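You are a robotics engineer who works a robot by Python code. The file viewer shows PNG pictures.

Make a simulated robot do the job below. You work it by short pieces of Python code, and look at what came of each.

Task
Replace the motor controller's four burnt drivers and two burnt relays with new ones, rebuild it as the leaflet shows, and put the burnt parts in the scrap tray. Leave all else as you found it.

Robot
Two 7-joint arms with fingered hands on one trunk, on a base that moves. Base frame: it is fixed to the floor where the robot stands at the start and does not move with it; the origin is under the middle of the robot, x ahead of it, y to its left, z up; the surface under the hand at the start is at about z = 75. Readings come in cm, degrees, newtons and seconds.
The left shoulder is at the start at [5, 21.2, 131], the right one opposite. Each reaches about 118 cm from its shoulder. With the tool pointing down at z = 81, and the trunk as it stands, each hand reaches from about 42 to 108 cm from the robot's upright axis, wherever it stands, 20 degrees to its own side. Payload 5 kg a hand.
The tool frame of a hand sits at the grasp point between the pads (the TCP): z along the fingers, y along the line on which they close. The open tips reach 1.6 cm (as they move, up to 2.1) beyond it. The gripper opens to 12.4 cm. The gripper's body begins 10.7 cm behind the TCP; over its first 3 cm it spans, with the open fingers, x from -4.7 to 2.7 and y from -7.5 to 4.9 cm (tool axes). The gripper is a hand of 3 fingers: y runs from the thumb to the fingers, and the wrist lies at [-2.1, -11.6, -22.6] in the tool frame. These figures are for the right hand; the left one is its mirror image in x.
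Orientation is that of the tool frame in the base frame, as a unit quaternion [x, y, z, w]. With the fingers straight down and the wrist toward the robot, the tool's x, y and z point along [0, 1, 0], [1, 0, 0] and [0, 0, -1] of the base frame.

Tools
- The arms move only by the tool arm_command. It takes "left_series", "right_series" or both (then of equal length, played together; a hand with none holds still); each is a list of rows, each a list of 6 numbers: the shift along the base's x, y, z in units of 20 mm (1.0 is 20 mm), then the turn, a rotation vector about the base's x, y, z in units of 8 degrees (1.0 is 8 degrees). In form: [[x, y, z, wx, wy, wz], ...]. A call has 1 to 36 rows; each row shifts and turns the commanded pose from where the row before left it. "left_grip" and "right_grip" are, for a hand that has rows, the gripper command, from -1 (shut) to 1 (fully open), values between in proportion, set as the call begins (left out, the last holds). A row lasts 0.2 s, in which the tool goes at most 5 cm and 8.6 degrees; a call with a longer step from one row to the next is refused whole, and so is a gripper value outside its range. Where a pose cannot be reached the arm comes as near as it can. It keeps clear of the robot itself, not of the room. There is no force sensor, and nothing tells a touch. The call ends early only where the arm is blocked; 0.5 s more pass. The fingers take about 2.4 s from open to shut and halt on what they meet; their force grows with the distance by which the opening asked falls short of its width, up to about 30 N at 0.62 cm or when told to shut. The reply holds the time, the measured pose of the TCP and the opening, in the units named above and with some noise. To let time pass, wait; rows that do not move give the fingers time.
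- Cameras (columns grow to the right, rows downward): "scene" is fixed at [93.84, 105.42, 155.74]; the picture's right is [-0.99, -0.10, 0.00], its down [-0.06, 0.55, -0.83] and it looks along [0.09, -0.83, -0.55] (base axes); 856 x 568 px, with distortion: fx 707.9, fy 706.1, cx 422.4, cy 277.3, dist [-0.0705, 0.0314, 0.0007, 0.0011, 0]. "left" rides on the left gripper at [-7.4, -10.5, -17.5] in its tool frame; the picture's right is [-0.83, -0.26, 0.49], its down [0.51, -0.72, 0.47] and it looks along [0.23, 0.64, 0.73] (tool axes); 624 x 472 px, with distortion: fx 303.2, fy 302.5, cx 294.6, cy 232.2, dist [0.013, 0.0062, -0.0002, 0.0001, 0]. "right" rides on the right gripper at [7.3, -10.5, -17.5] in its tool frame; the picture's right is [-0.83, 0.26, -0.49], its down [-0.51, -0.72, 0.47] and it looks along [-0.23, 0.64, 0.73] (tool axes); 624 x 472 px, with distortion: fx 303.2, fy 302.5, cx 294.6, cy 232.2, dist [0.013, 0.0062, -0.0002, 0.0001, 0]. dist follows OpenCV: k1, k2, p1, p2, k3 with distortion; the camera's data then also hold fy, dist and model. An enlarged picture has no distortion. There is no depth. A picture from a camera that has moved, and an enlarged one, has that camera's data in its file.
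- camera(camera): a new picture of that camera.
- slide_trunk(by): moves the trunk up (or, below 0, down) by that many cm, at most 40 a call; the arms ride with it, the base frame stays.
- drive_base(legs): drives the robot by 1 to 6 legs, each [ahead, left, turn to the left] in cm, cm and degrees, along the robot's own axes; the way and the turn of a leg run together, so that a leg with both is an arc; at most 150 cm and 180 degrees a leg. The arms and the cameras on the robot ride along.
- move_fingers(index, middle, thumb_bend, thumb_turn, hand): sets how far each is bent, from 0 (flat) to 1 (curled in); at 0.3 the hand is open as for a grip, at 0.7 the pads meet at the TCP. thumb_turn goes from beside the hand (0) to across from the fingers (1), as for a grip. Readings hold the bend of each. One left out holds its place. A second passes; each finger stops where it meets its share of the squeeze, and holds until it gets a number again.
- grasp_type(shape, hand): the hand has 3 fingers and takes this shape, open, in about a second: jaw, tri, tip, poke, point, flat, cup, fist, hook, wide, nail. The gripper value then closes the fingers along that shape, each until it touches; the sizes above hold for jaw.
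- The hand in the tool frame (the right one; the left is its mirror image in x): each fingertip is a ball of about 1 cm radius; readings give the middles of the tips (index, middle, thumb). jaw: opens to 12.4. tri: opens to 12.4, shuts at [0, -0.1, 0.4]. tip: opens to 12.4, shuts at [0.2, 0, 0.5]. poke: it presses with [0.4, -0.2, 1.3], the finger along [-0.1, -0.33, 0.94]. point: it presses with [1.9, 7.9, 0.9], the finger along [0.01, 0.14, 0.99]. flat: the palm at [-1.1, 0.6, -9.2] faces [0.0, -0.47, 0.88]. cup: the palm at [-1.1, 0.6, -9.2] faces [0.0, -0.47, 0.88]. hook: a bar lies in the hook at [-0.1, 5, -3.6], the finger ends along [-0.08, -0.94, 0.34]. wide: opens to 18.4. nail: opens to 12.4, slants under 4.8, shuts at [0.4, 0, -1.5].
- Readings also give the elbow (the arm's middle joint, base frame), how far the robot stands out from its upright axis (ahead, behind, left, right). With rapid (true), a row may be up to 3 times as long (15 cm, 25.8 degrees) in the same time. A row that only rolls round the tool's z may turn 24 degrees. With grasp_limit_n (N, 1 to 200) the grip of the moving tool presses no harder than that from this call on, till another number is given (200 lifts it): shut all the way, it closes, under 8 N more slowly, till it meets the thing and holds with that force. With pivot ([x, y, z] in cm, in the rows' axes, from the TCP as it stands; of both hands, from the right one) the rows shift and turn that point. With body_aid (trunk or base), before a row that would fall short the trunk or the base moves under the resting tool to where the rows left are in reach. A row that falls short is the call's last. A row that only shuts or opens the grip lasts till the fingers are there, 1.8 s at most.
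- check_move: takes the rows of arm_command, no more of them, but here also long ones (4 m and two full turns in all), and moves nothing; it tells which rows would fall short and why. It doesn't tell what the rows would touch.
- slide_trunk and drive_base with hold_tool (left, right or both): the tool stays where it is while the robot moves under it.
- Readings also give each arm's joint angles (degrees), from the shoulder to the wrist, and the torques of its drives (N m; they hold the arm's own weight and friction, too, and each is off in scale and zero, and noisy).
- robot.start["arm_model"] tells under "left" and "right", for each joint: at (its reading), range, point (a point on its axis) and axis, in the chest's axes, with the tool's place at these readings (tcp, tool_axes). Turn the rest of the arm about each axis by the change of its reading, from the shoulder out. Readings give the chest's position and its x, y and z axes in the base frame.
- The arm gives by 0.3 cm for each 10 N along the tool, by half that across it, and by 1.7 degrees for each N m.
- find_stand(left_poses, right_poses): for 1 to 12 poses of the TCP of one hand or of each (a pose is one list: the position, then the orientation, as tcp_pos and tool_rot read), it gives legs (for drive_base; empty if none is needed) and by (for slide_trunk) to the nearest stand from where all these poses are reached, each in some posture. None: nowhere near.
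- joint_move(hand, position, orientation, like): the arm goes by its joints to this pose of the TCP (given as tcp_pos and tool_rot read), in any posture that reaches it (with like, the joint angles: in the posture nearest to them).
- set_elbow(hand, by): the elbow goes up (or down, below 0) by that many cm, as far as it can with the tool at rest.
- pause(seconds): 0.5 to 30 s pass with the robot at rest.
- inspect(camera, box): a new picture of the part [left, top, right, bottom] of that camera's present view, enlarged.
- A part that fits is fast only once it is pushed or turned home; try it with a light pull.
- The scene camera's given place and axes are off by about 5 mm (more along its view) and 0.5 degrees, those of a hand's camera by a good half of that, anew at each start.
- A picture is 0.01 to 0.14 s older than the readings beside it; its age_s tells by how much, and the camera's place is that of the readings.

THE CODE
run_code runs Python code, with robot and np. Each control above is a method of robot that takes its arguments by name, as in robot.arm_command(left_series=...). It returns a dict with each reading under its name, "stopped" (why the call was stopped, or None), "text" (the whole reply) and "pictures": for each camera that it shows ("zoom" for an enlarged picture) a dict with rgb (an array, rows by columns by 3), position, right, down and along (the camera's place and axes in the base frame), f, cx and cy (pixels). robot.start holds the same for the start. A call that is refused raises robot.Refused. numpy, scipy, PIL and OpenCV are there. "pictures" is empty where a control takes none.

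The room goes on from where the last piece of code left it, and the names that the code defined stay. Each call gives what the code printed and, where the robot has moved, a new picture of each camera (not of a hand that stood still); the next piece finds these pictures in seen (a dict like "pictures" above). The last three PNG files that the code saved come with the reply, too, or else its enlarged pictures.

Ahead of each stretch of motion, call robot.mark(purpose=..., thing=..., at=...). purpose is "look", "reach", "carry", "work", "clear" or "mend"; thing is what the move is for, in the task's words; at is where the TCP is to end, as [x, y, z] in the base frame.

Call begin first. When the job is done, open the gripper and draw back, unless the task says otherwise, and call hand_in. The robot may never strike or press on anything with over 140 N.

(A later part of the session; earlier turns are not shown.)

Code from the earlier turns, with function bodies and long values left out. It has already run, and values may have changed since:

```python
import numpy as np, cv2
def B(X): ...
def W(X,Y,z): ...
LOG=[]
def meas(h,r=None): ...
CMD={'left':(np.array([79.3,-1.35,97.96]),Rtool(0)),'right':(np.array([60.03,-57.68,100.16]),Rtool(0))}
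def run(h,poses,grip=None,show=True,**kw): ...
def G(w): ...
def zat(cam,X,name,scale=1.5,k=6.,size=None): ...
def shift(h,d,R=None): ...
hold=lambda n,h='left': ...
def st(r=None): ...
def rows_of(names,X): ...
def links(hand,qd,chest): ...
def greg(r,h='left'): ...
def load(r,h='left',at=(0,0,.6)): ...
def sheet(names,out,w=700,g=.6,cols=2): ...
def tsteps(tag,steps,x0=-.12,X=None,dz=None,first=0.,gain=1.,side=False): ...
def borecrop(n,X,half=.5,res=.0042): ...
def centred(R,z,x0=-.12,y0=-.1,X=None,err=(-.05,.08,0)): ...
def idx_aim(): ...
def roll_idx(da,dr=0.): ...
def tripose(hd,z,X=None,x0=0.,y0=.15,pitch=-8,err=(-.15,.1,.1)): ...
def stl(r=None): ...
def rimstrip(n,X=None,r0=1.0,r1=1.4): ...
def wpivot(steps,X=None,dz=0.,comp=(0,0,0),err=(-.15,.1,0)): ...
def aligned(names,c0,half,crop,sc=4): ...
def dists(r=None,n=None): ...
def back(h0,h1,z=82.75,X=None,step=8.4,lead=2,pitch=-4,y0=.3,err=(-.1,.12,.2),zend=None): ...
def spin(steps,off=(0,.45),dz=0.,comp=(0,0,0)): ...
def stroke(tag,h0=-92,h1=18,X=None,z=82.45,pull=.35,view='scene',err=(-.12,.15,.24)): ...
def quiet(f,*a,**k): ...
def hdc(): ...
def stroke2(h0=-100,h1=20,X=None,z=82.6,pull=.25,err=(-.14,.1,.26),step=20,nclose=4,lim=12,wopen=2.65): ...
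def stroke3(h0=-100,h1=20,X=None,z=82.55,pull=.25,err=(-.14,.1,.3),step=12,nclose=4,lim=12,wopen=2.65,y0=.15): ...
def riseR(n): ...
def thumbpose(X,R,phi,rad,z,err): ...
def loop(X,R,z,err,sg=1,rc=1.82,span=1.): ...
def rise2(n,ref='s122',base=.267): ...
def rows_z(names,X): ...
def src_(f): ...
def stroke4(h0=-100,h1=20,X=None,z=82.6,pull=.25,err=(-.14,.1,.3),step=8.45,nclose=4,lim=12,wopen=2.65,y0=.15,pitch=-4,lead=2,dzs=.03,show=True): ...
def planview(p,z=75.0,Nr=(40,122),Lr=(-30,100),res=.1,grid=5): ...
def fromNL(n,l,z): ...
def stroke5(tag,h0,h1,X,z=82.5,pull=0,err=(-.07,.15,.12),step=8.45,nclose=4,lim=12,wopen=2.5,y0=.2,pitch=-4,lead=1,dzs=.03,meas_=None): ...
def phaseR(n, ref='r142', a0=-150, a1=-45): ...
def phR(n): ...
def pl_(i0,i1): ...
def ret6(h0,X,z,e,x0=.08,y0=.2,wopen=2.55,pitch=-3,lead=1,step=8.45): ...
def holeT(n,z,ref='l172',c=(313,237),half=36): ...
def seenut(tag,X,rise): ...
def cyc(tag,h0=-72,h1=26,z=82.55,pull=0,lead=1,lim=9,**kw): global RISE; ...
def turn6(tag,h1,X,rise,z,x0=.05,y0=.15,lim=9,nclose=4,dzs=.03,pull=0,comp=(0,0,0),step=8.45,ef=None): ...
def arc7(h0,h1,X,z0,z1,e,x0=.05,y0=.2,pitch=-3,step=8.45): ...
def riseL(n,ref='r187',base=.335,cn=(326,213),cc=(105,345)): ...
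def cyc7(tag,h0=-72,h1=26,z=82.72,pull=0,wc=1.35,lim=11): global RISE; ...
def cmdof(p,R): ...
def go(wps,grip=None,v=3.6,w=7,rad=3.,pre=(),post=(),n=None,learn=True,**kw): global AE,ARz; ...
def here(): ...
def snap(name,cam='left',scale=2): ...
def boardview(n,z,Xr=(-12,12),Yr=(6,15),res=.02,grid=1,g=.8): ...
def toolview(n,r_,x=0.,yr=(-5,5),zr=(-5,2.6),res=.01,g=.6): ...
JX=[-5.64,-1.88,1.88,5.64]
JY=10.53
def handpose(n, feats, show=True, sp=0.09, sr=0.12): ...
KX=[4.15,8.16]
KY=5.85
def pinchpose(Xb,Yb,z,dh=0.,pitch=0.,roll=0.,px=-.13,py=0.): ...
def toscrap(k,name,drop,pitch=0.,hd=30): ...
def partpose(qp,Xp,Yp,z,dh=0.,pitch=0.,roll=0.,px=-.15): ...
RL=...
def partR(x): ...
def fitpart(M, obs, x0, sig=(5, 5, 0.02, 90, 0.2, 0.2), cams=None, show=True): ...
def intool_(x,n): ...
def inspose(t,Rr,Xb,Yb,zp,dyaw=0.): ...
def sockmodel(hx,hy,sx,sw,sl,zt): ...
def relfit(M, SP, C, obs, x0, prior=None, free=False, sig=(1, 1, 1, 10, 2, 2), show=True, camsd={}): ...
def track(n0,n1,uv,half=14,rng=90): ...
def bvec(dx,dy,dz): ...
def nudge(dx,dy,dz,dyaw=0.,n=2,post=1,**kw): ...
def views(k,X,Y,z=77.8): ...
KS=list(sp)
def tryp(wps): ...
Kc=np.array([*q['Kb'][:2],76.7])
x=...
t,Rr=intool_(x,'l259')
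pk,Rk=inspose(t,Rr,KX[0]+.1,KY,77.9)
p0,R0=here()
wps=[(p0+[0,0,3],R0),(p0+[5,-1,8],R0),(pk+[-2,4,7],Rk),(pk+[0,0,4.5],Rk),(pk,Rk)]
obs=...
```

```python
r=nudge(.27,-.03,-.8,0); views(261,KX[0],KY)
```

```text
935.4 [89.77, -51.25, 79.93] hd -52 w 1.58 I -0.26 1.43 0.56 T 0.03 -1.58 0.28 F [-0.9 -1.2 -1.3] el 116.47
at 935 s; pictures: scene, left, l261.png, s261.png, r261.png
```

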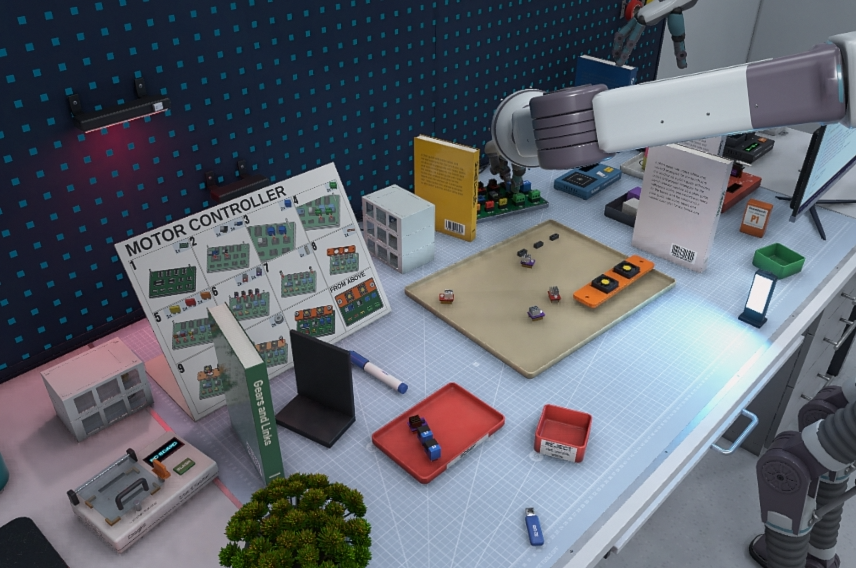

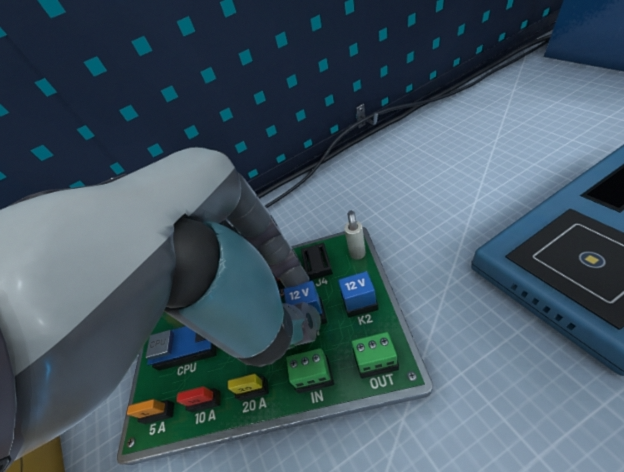

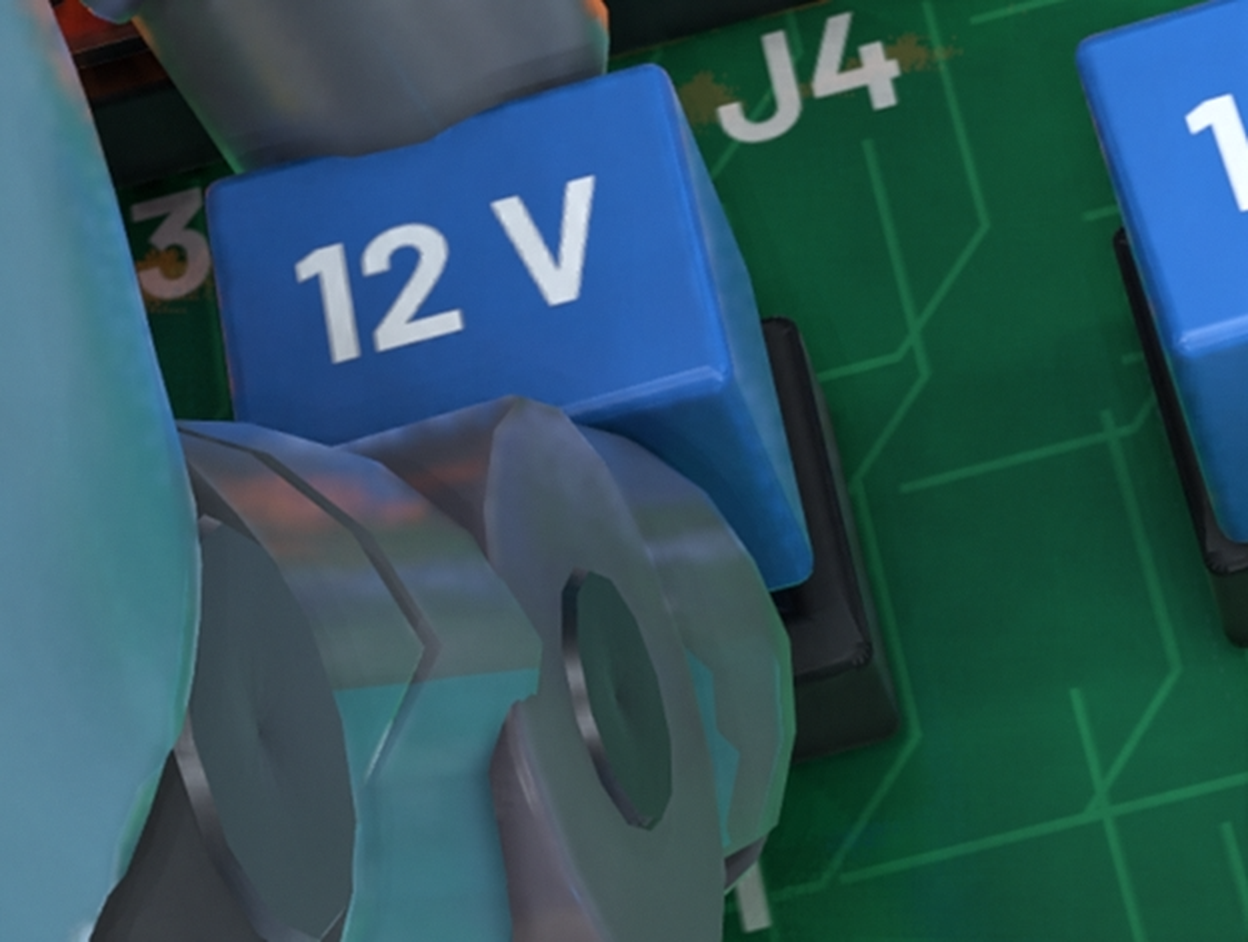

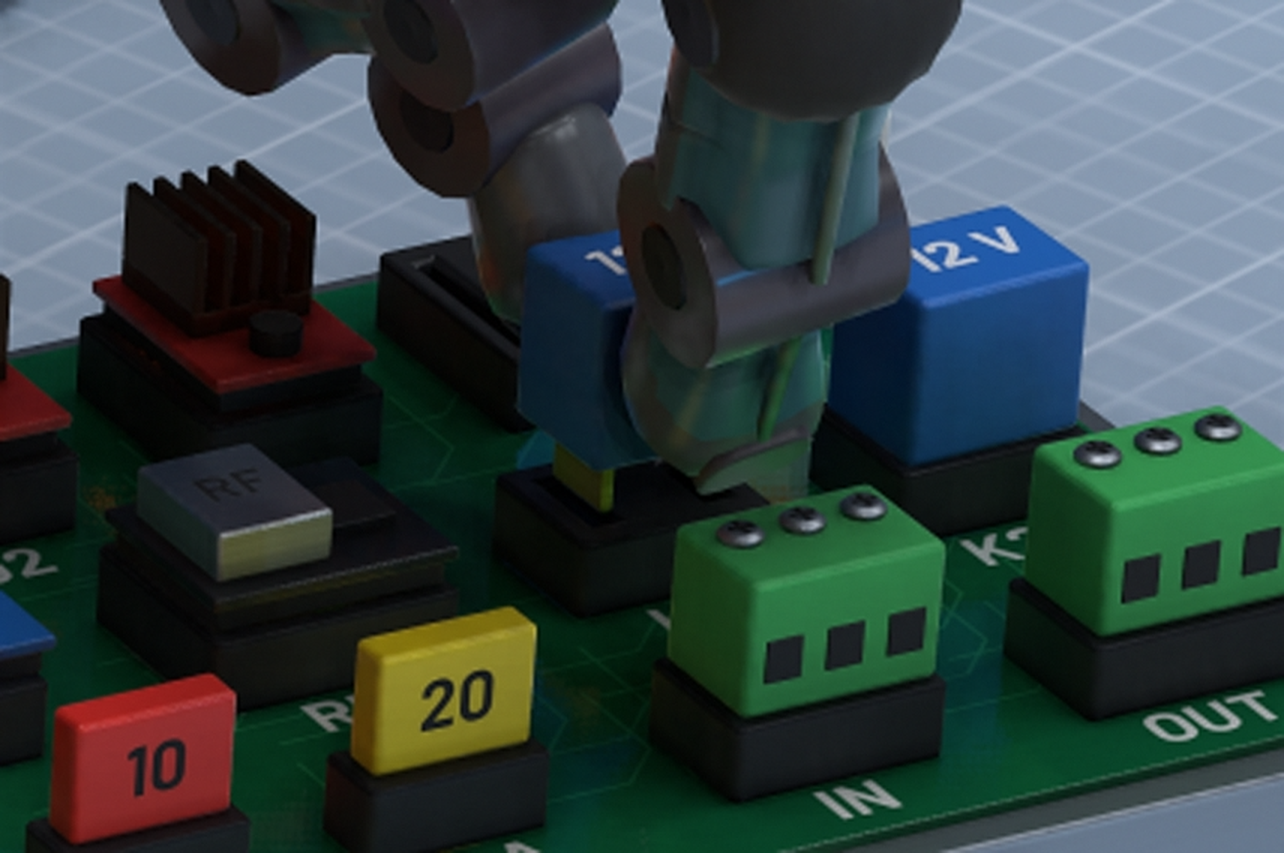

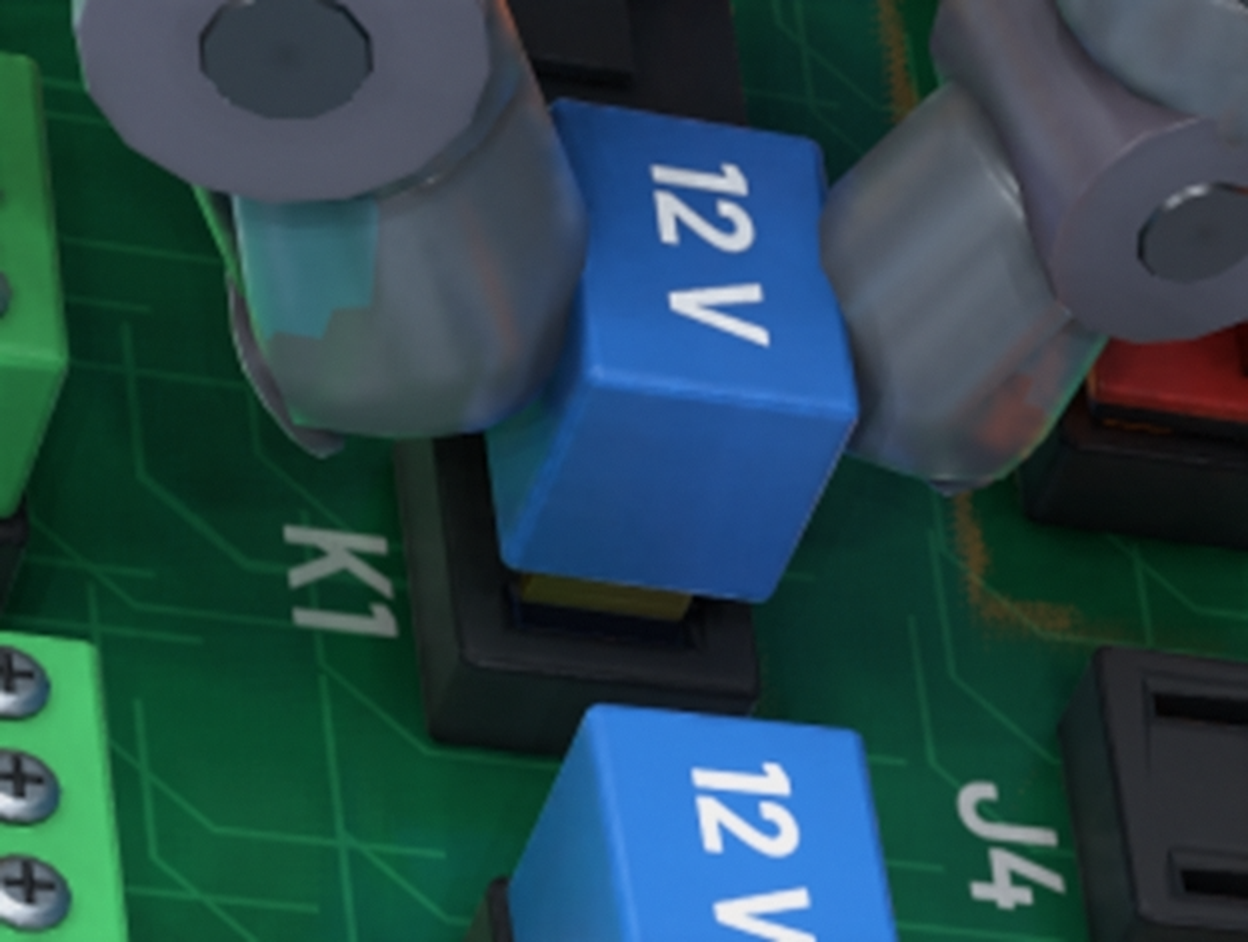

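```python
obs={'l261':{'tFR':(716,377),'tBL':(205,186),'tBR':(663,62),'bFR':(814,582),'StBR':(792,316),'StFR':(864,658),'SbFR':(901,733)},
's261':{'tBL':(526,246),'bBL':(517,410),'bFL':(594,471),'pFL':(602,512),'pBL':(553,475),'StBL':(497,475),'StFL':(585,545),'SbFL':(582,619),'oBL':(532,481),'oFL':(592,530),'iFL':(625,520)},
'r261':{'tBR':(858,411),'tBL':(819,141),'tFL':(556,96),'tFR':(597,371),'bFR':(503,563),'bBR':(768,603),'pFR':(520,599),'pBR':(682,621),'StFR':(463,661),'StBR':(758,694),'SbFR':(430,741),'oFR':(509,628),'oBR':(702,650)}}
xr,cs,_=relfit(RL,KS,(KX[0],KY),obs,[0,0,77.2,0,0,0])
if np.abs(xr[:2]).max()<.11:
    robot.mark(purpose='work',thing='new relay',at=list(np.round(here()[0]+[0,0,-.8],1)))
    p,R=CMD['left']; dx,dy=-.6*xr[:2]; dz=xr[2]-76.38
    ps=[(p+bvec(dx,dy,-z),R) for z in(.12,.32,.6,dz+.1,dz+.45)]
    r=quiet(run,'left',ps,show=False); stl(); views(262,KX[0],KY)
```

```text
part rel socket [ 0.   -0.06 77.16 -0.53 -0.63 -0.4 ] +- [0.02 0.01 0.01 0.45 0.33 0.37]
  cams [[-0.18, -0.16, 0.1, 0.05], [-0.05, 0.07, 0.0, 0.38], [-0.16, 0.01, 0.33, 0.13]] sock [ 1.15  0.92  0.69  0.2   0.61 77.03]
   l261 {'tBL': [0.04, -0.02], 'tBR': [-0.05, 0.01], 'bFR': [-0.03, -0.03], 'SbFR': [0.01, 0.03]}
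   s261 {'tBL': [0.04, 0.04]}
   r261 {'tFL': [0.03, 0.04], 'bFR': [0.03, -0.01], 'bBR': [-0.02, -0.04], 'pBR': [-0.03, -0.01]}
936.9 [89.89, -51.09, 79.38] hd -52 w 1.58 I -0.26 1.43 0.56 T 0.08 -1.57 0.19 F [ 1.7 -0.5 11.7] el 115.91
at 937 s; pictures: scene, left, l262.png, s262.png, r262.png
```

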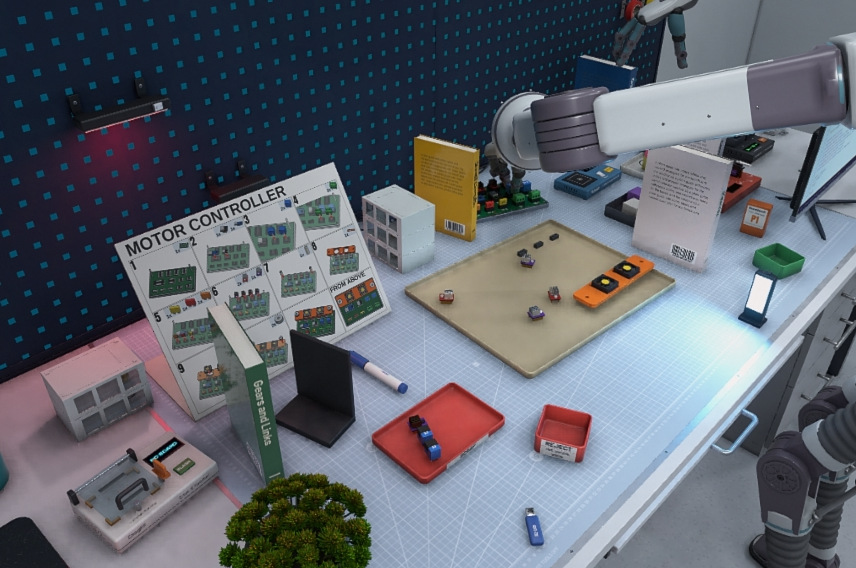

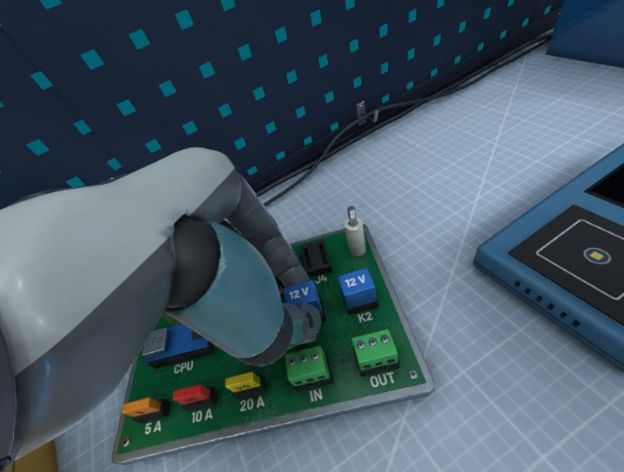

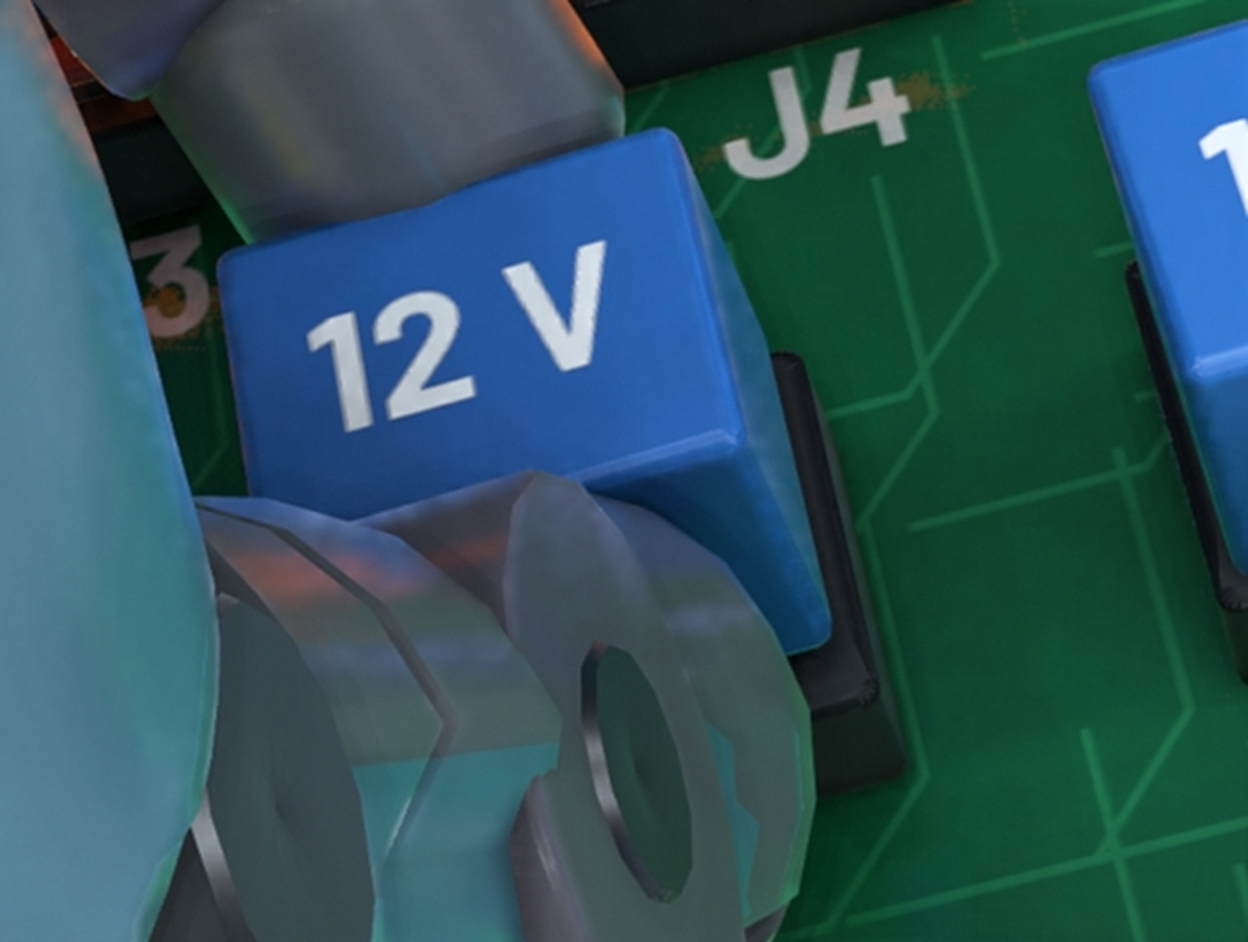

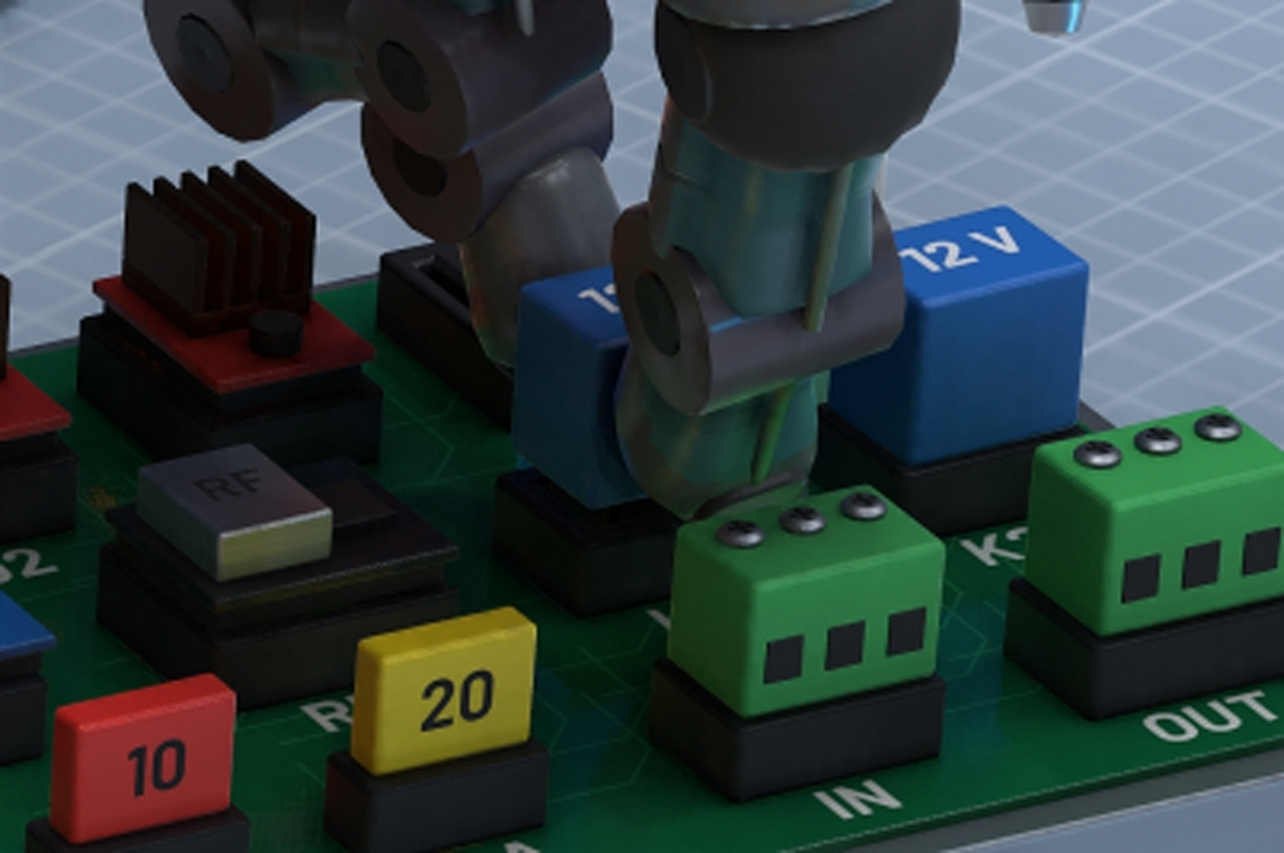

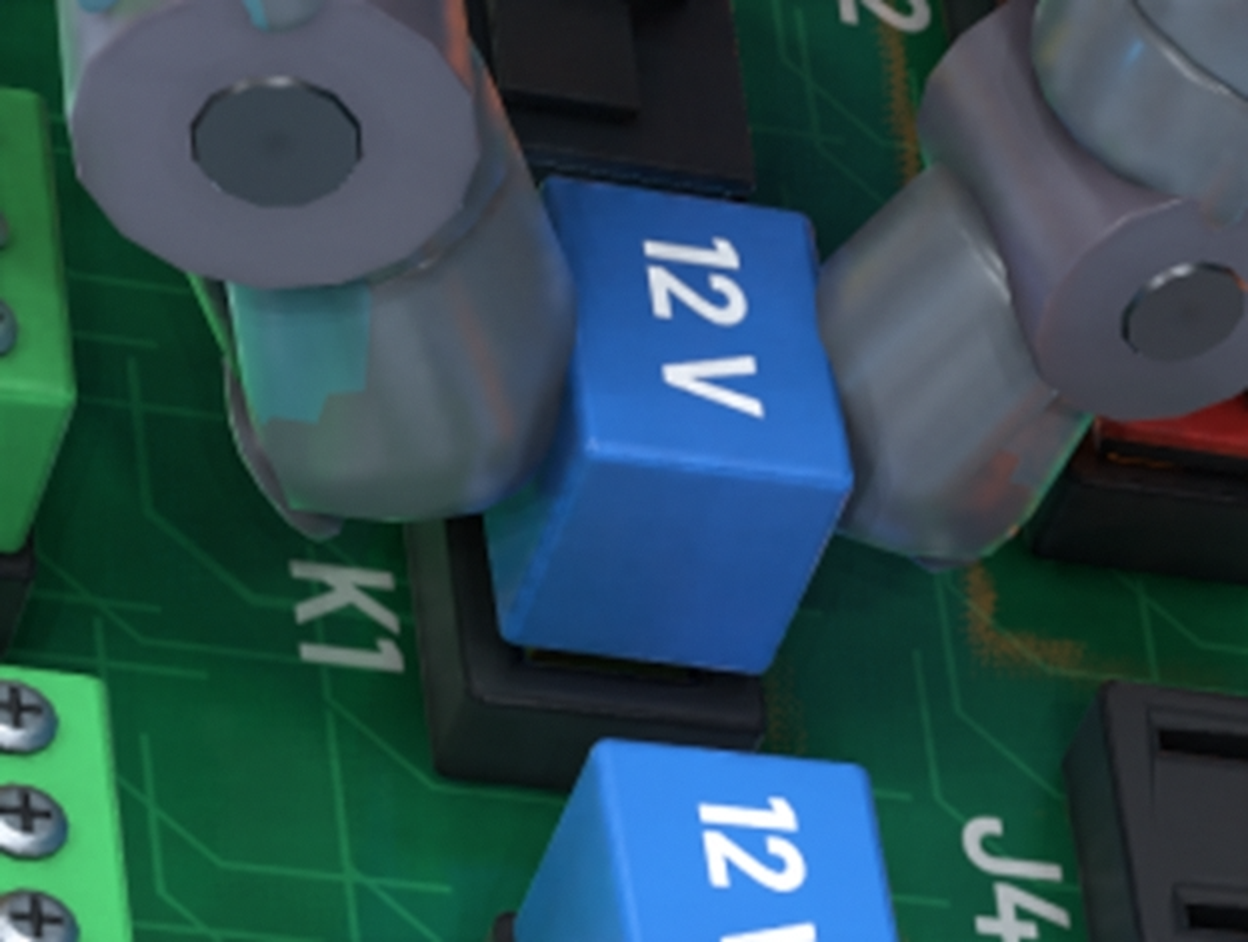

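```python
r=nudge(0,0,-.55,n=2,post=0); views(263,KX[0],KY)
for uv in [(520,286),(740,533)]: print(np.round(track('s262','s263',uv,rng=40)[0]-uv,1))
```

```text
937.6 [89.98, -51.14, 78.96] hd -52 w 1.79 I -0.28 1.57 0.36 T -0.08 -1.57 0.26 F [ 1.5 -1.1 11.6] el 116.03
[ 2.4 27.4]
[0.5 0.2]
at 938 s; pictures: scene, left, l263.png, s263.png, r263.png
```

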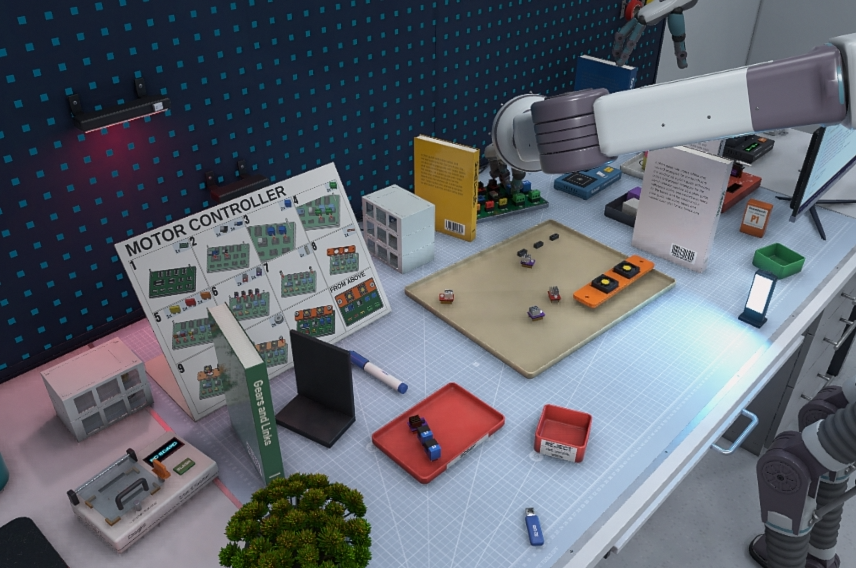

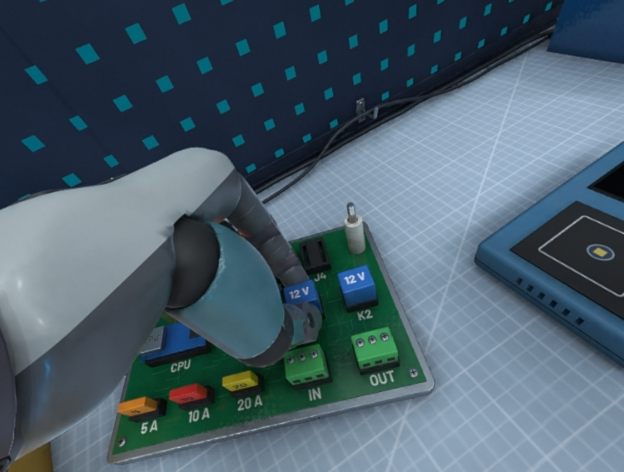

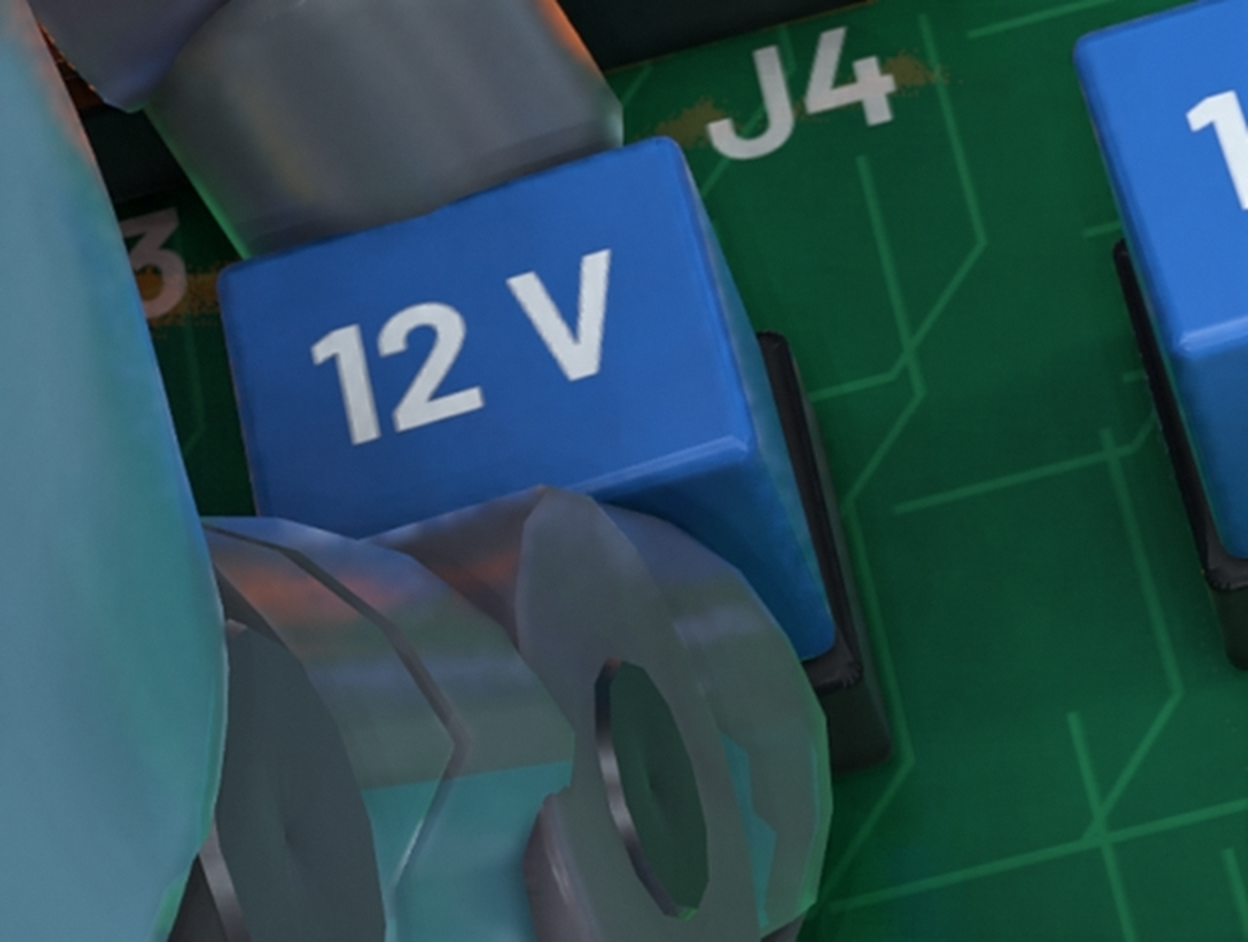

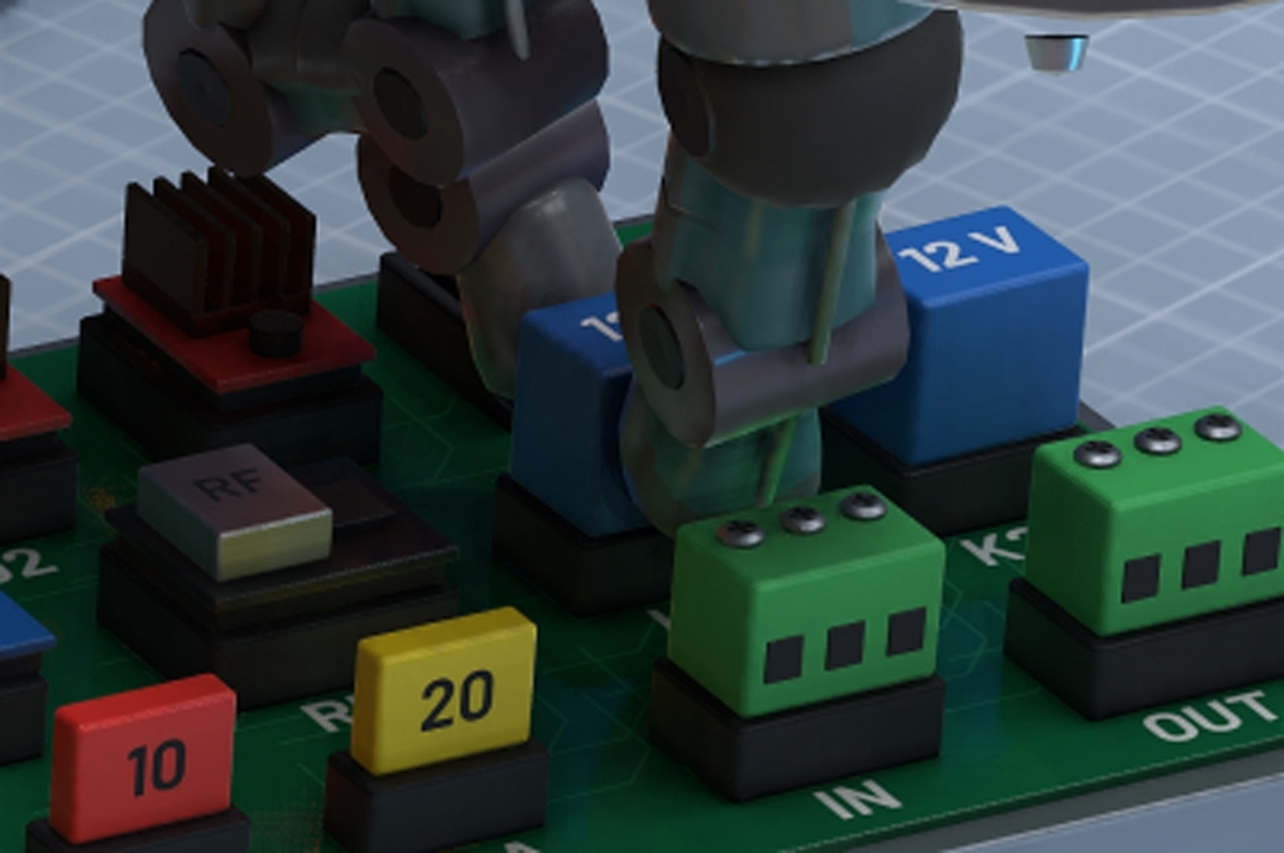

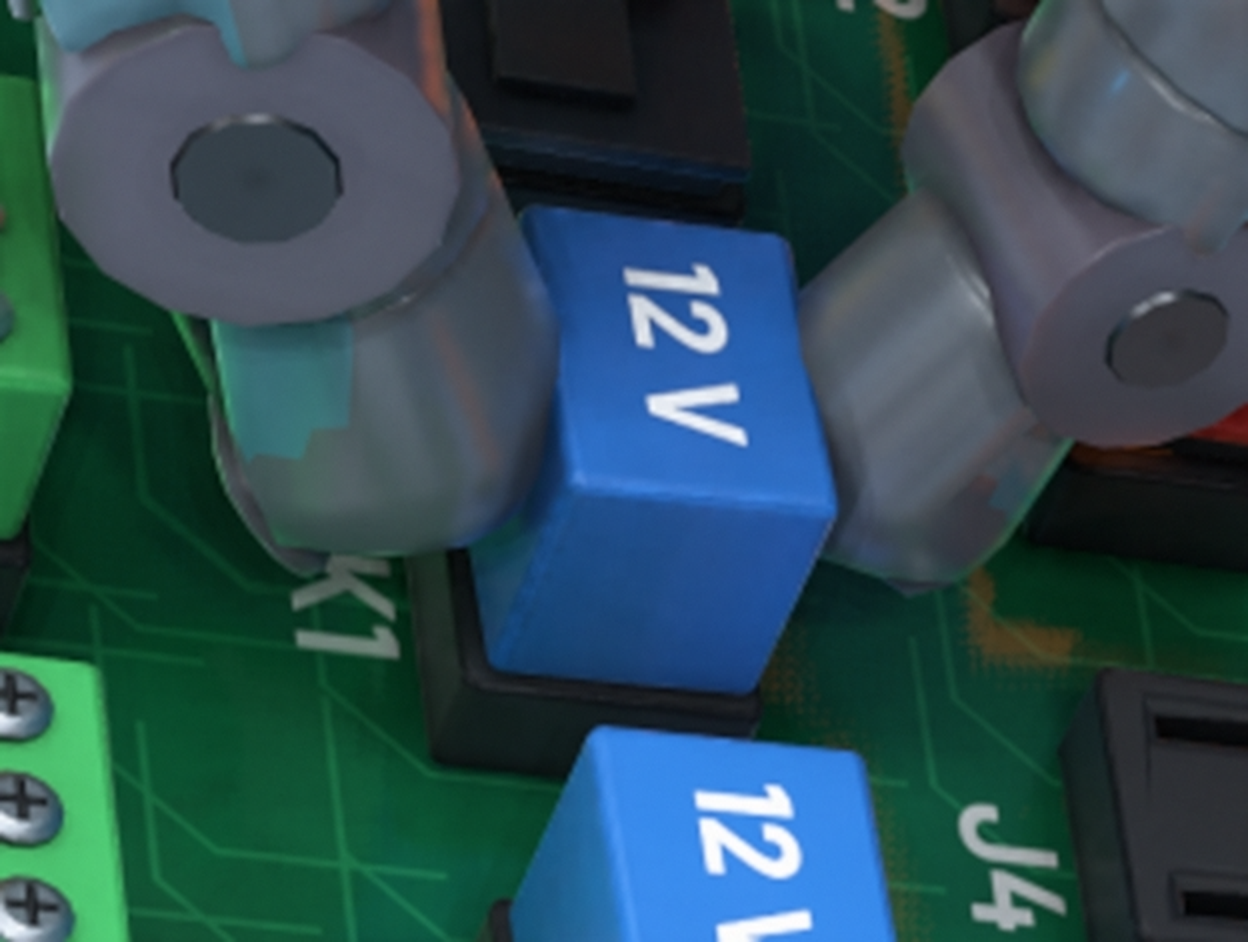

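```python
def lightpull(ref,uvs,name,X,Y):
    dz=meas('left')[0][2]+.11+.58-CMD['left'][0][2]; print('up',round(dz,2))
    r=nudge(0,0,dz,n=2,post=0); zat('scene',W(X,Y,77.8),name,1.5,20)
    d=[np.round(track(ref,name,uv,rng=12)[0]-uv,1) for uv in uvs]; print(d); return np.array(d)
d=lightpull('s263',[(522,313),(740,533)],'s264',KX[0],KY)
```

```text
up 1.03
938.2 [89.88, -51.25, 79.11] hd -52 w 1.75 I -0.28 1.57 0.36 T -0.08 -1.57 0.26 F [-2.6 -3.1 -4.6] el 115.81
[array([0. , 0.2]), array([-0.2, -0.1])]
at 938 s; pictures: scene, s264.png
```

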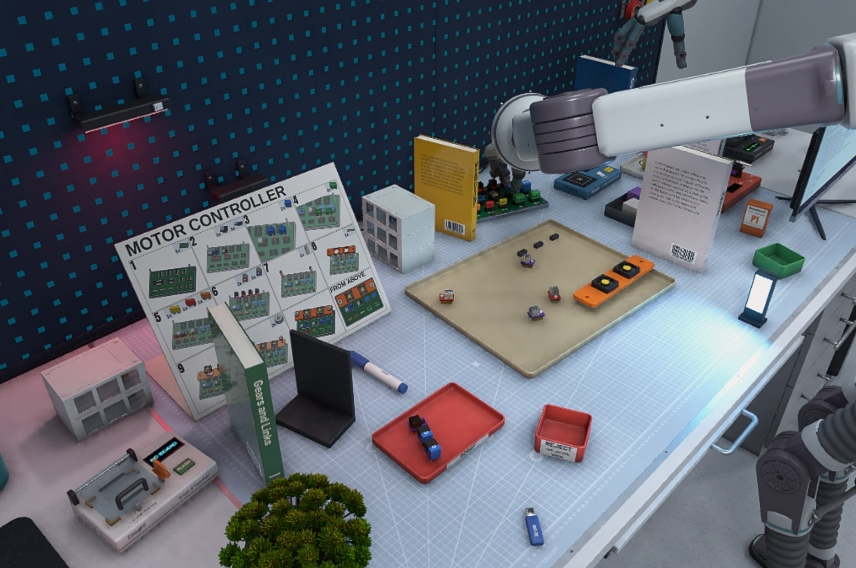

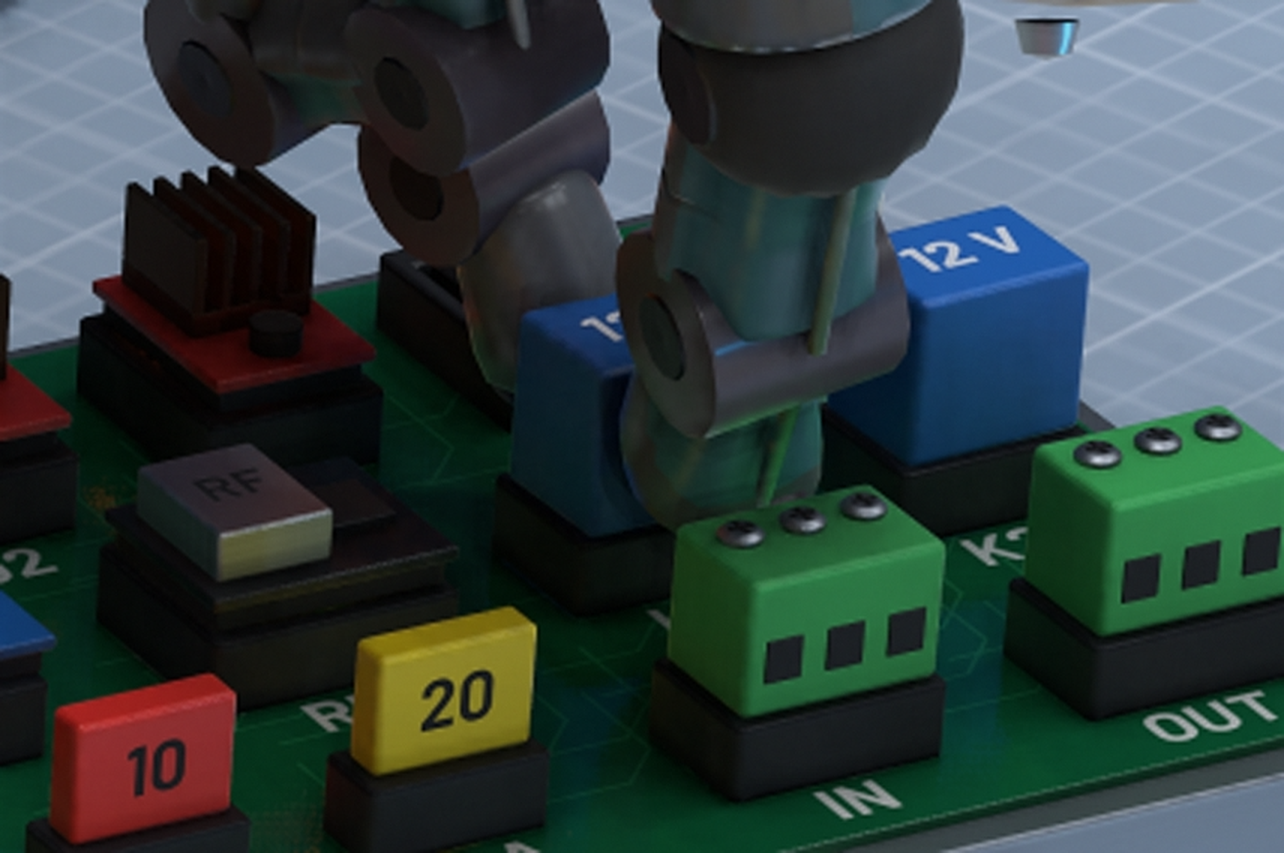

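```python
p0,R0=here()
robot.mark(purpose='clear',thing='new relay',at=list(np.round(p0+[0,0,2.8],1)))
r=quiet(run,'left',[shift('left',[0,0,-.2])]*3,grip=G(2.35),show=False); stl()
AE=np.array([-.08,.25,-.47]); p0,R0=here()
pk,Rk=pinchpose(JX[2]+.1,JY+.45,79.18,0,0)
robot.mark(purpose='reach',thing='burnt driver J3',at=list(np.round(pk,1)))
r=go([(p0+[0,0,3.0],R0),(pk+[0,0,3.2],Rk),(pk+[0,0,1.7],Rk)],v=2.2,rad=.8)
zat('left',W(JX[2]+.8,JY-.8,78.),'l265',1.5,5); zat('scene',W(JX[2]+1,JY-1,78.5),'s265',1.,12); zat('right',W(JX[2],JY-1,78.5),'r265',1.5,10)
```

```text
939.2 [89.75, -51.12, 79.04] hd -52 w 2.4 I -0.2 1.71 0.4 T -0.09 -1.88 0.29 F [-0.7 -1.2 -0.5] el 115.81
rows 6 clear (np.float64(4.9), 'ybook0') row 0 q [  96.   23. -101.   63.   62.  -37.   38.]
   err [ 0.02  0.28 -0.24] [0.19 0.17 0.22]
940.9 [94.43, -54.49, 81.11] hd -59 w 2.32 I -0.25 2.14 0.52 T 0.03 -2.3 0.38 F [-0.1  0.8  1.2] el 119.22
at 941 s; pictures: scene, left, l265.png, s265.png, r265.png
```

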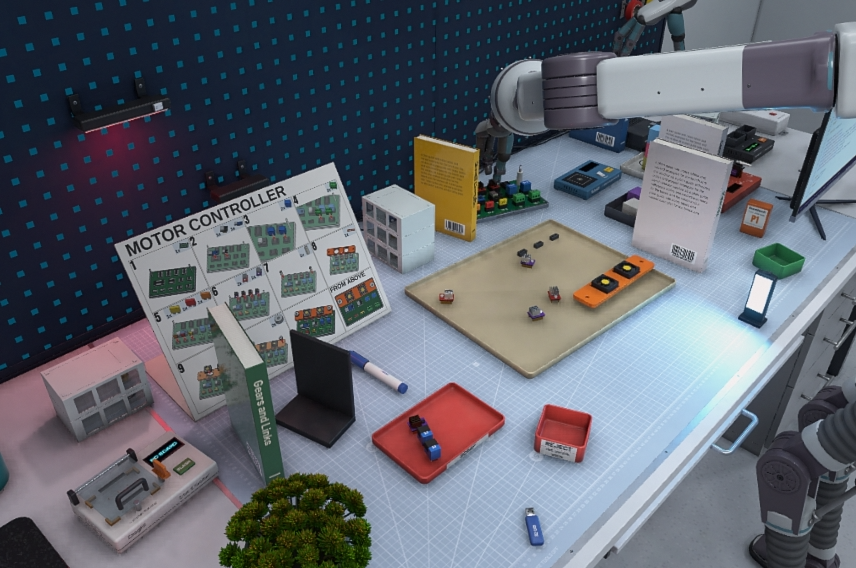

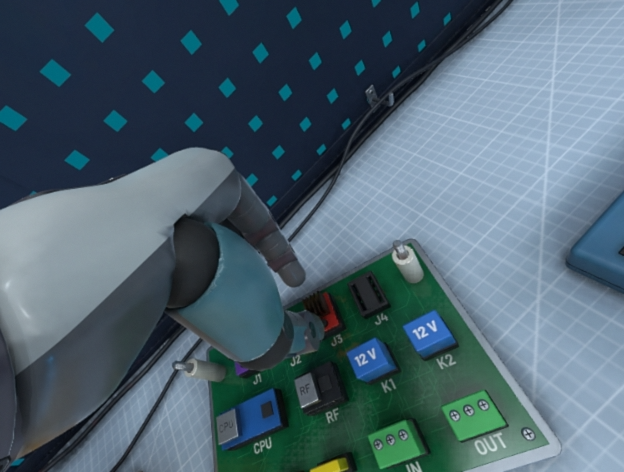

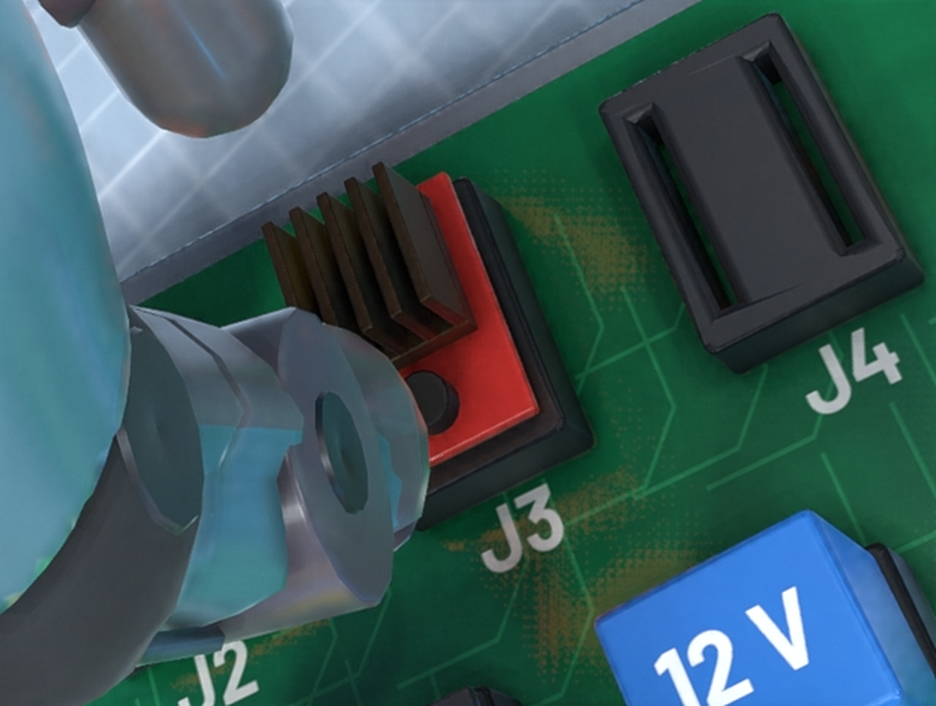

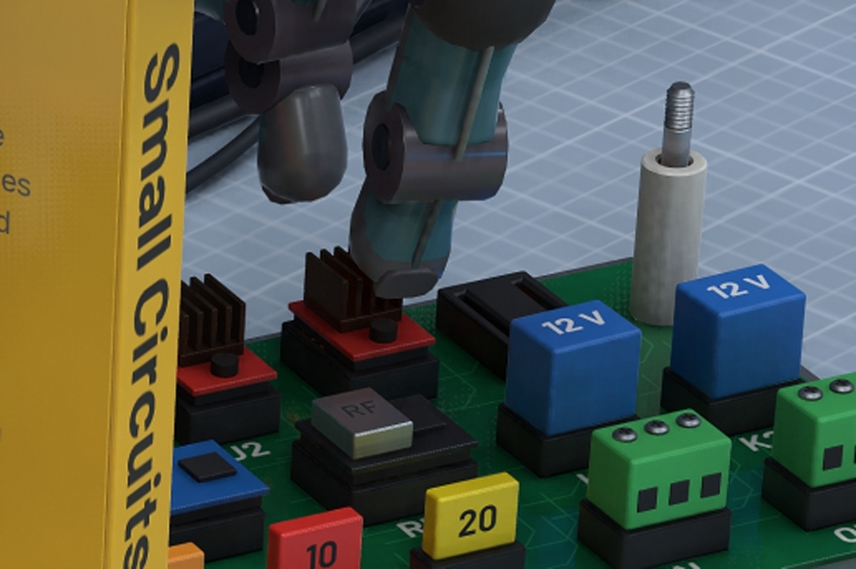

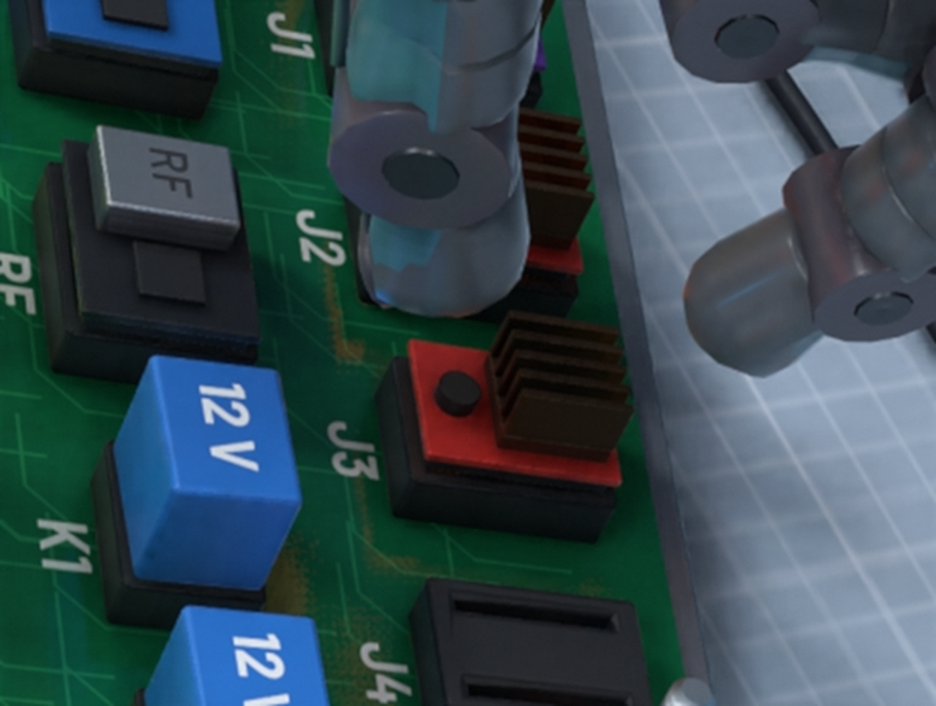

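```python
pt,Rt=handpose('l265',[((2.865,9.13,77.4),(539,411)),((2.865,11.93,77.4),(445,171)),((2.6,10.14,78.65),(428,297)),((2.6,11.72,78.65),(382,163)),((1.16,11.72,78.65),(261,227)),((2.96,9.05,76.15),(596,448)),((6.72,9.05,76.15),(926,281)),((4.56,9.05,76.15),(739,375)),((4.56,12.02,77.),(598,106)),((6.72,12.02,77.),(776,12)),((3.12,6.64,78.99),(594,622)),((5.18,6.64,78.99),(810,509))])
pk,Rk=pinchpose(JX[2],JY+.45,79.18,0,0); print(B(pk),B(here()[0]),B(meas('left')[0]))
# earlier successful J4 grip for comparison
for e in LOG[-400:]:
    pass
print(type(LOG[-1]), len(LOG))
```

```text
corr [ 0.14  0.01 -0.14 -0.04 -0.05 -0.  ] rms cm 0.027 TCP board [ 1.61 10.88 80.99]
[ 1.75 10.98 79.18] [ 1.781 10.996 81.041] [ 1.752 11.003 81.11 ]
<class 'dict'> 503
at 941 s; pictures: none, as the robot has not moved
```

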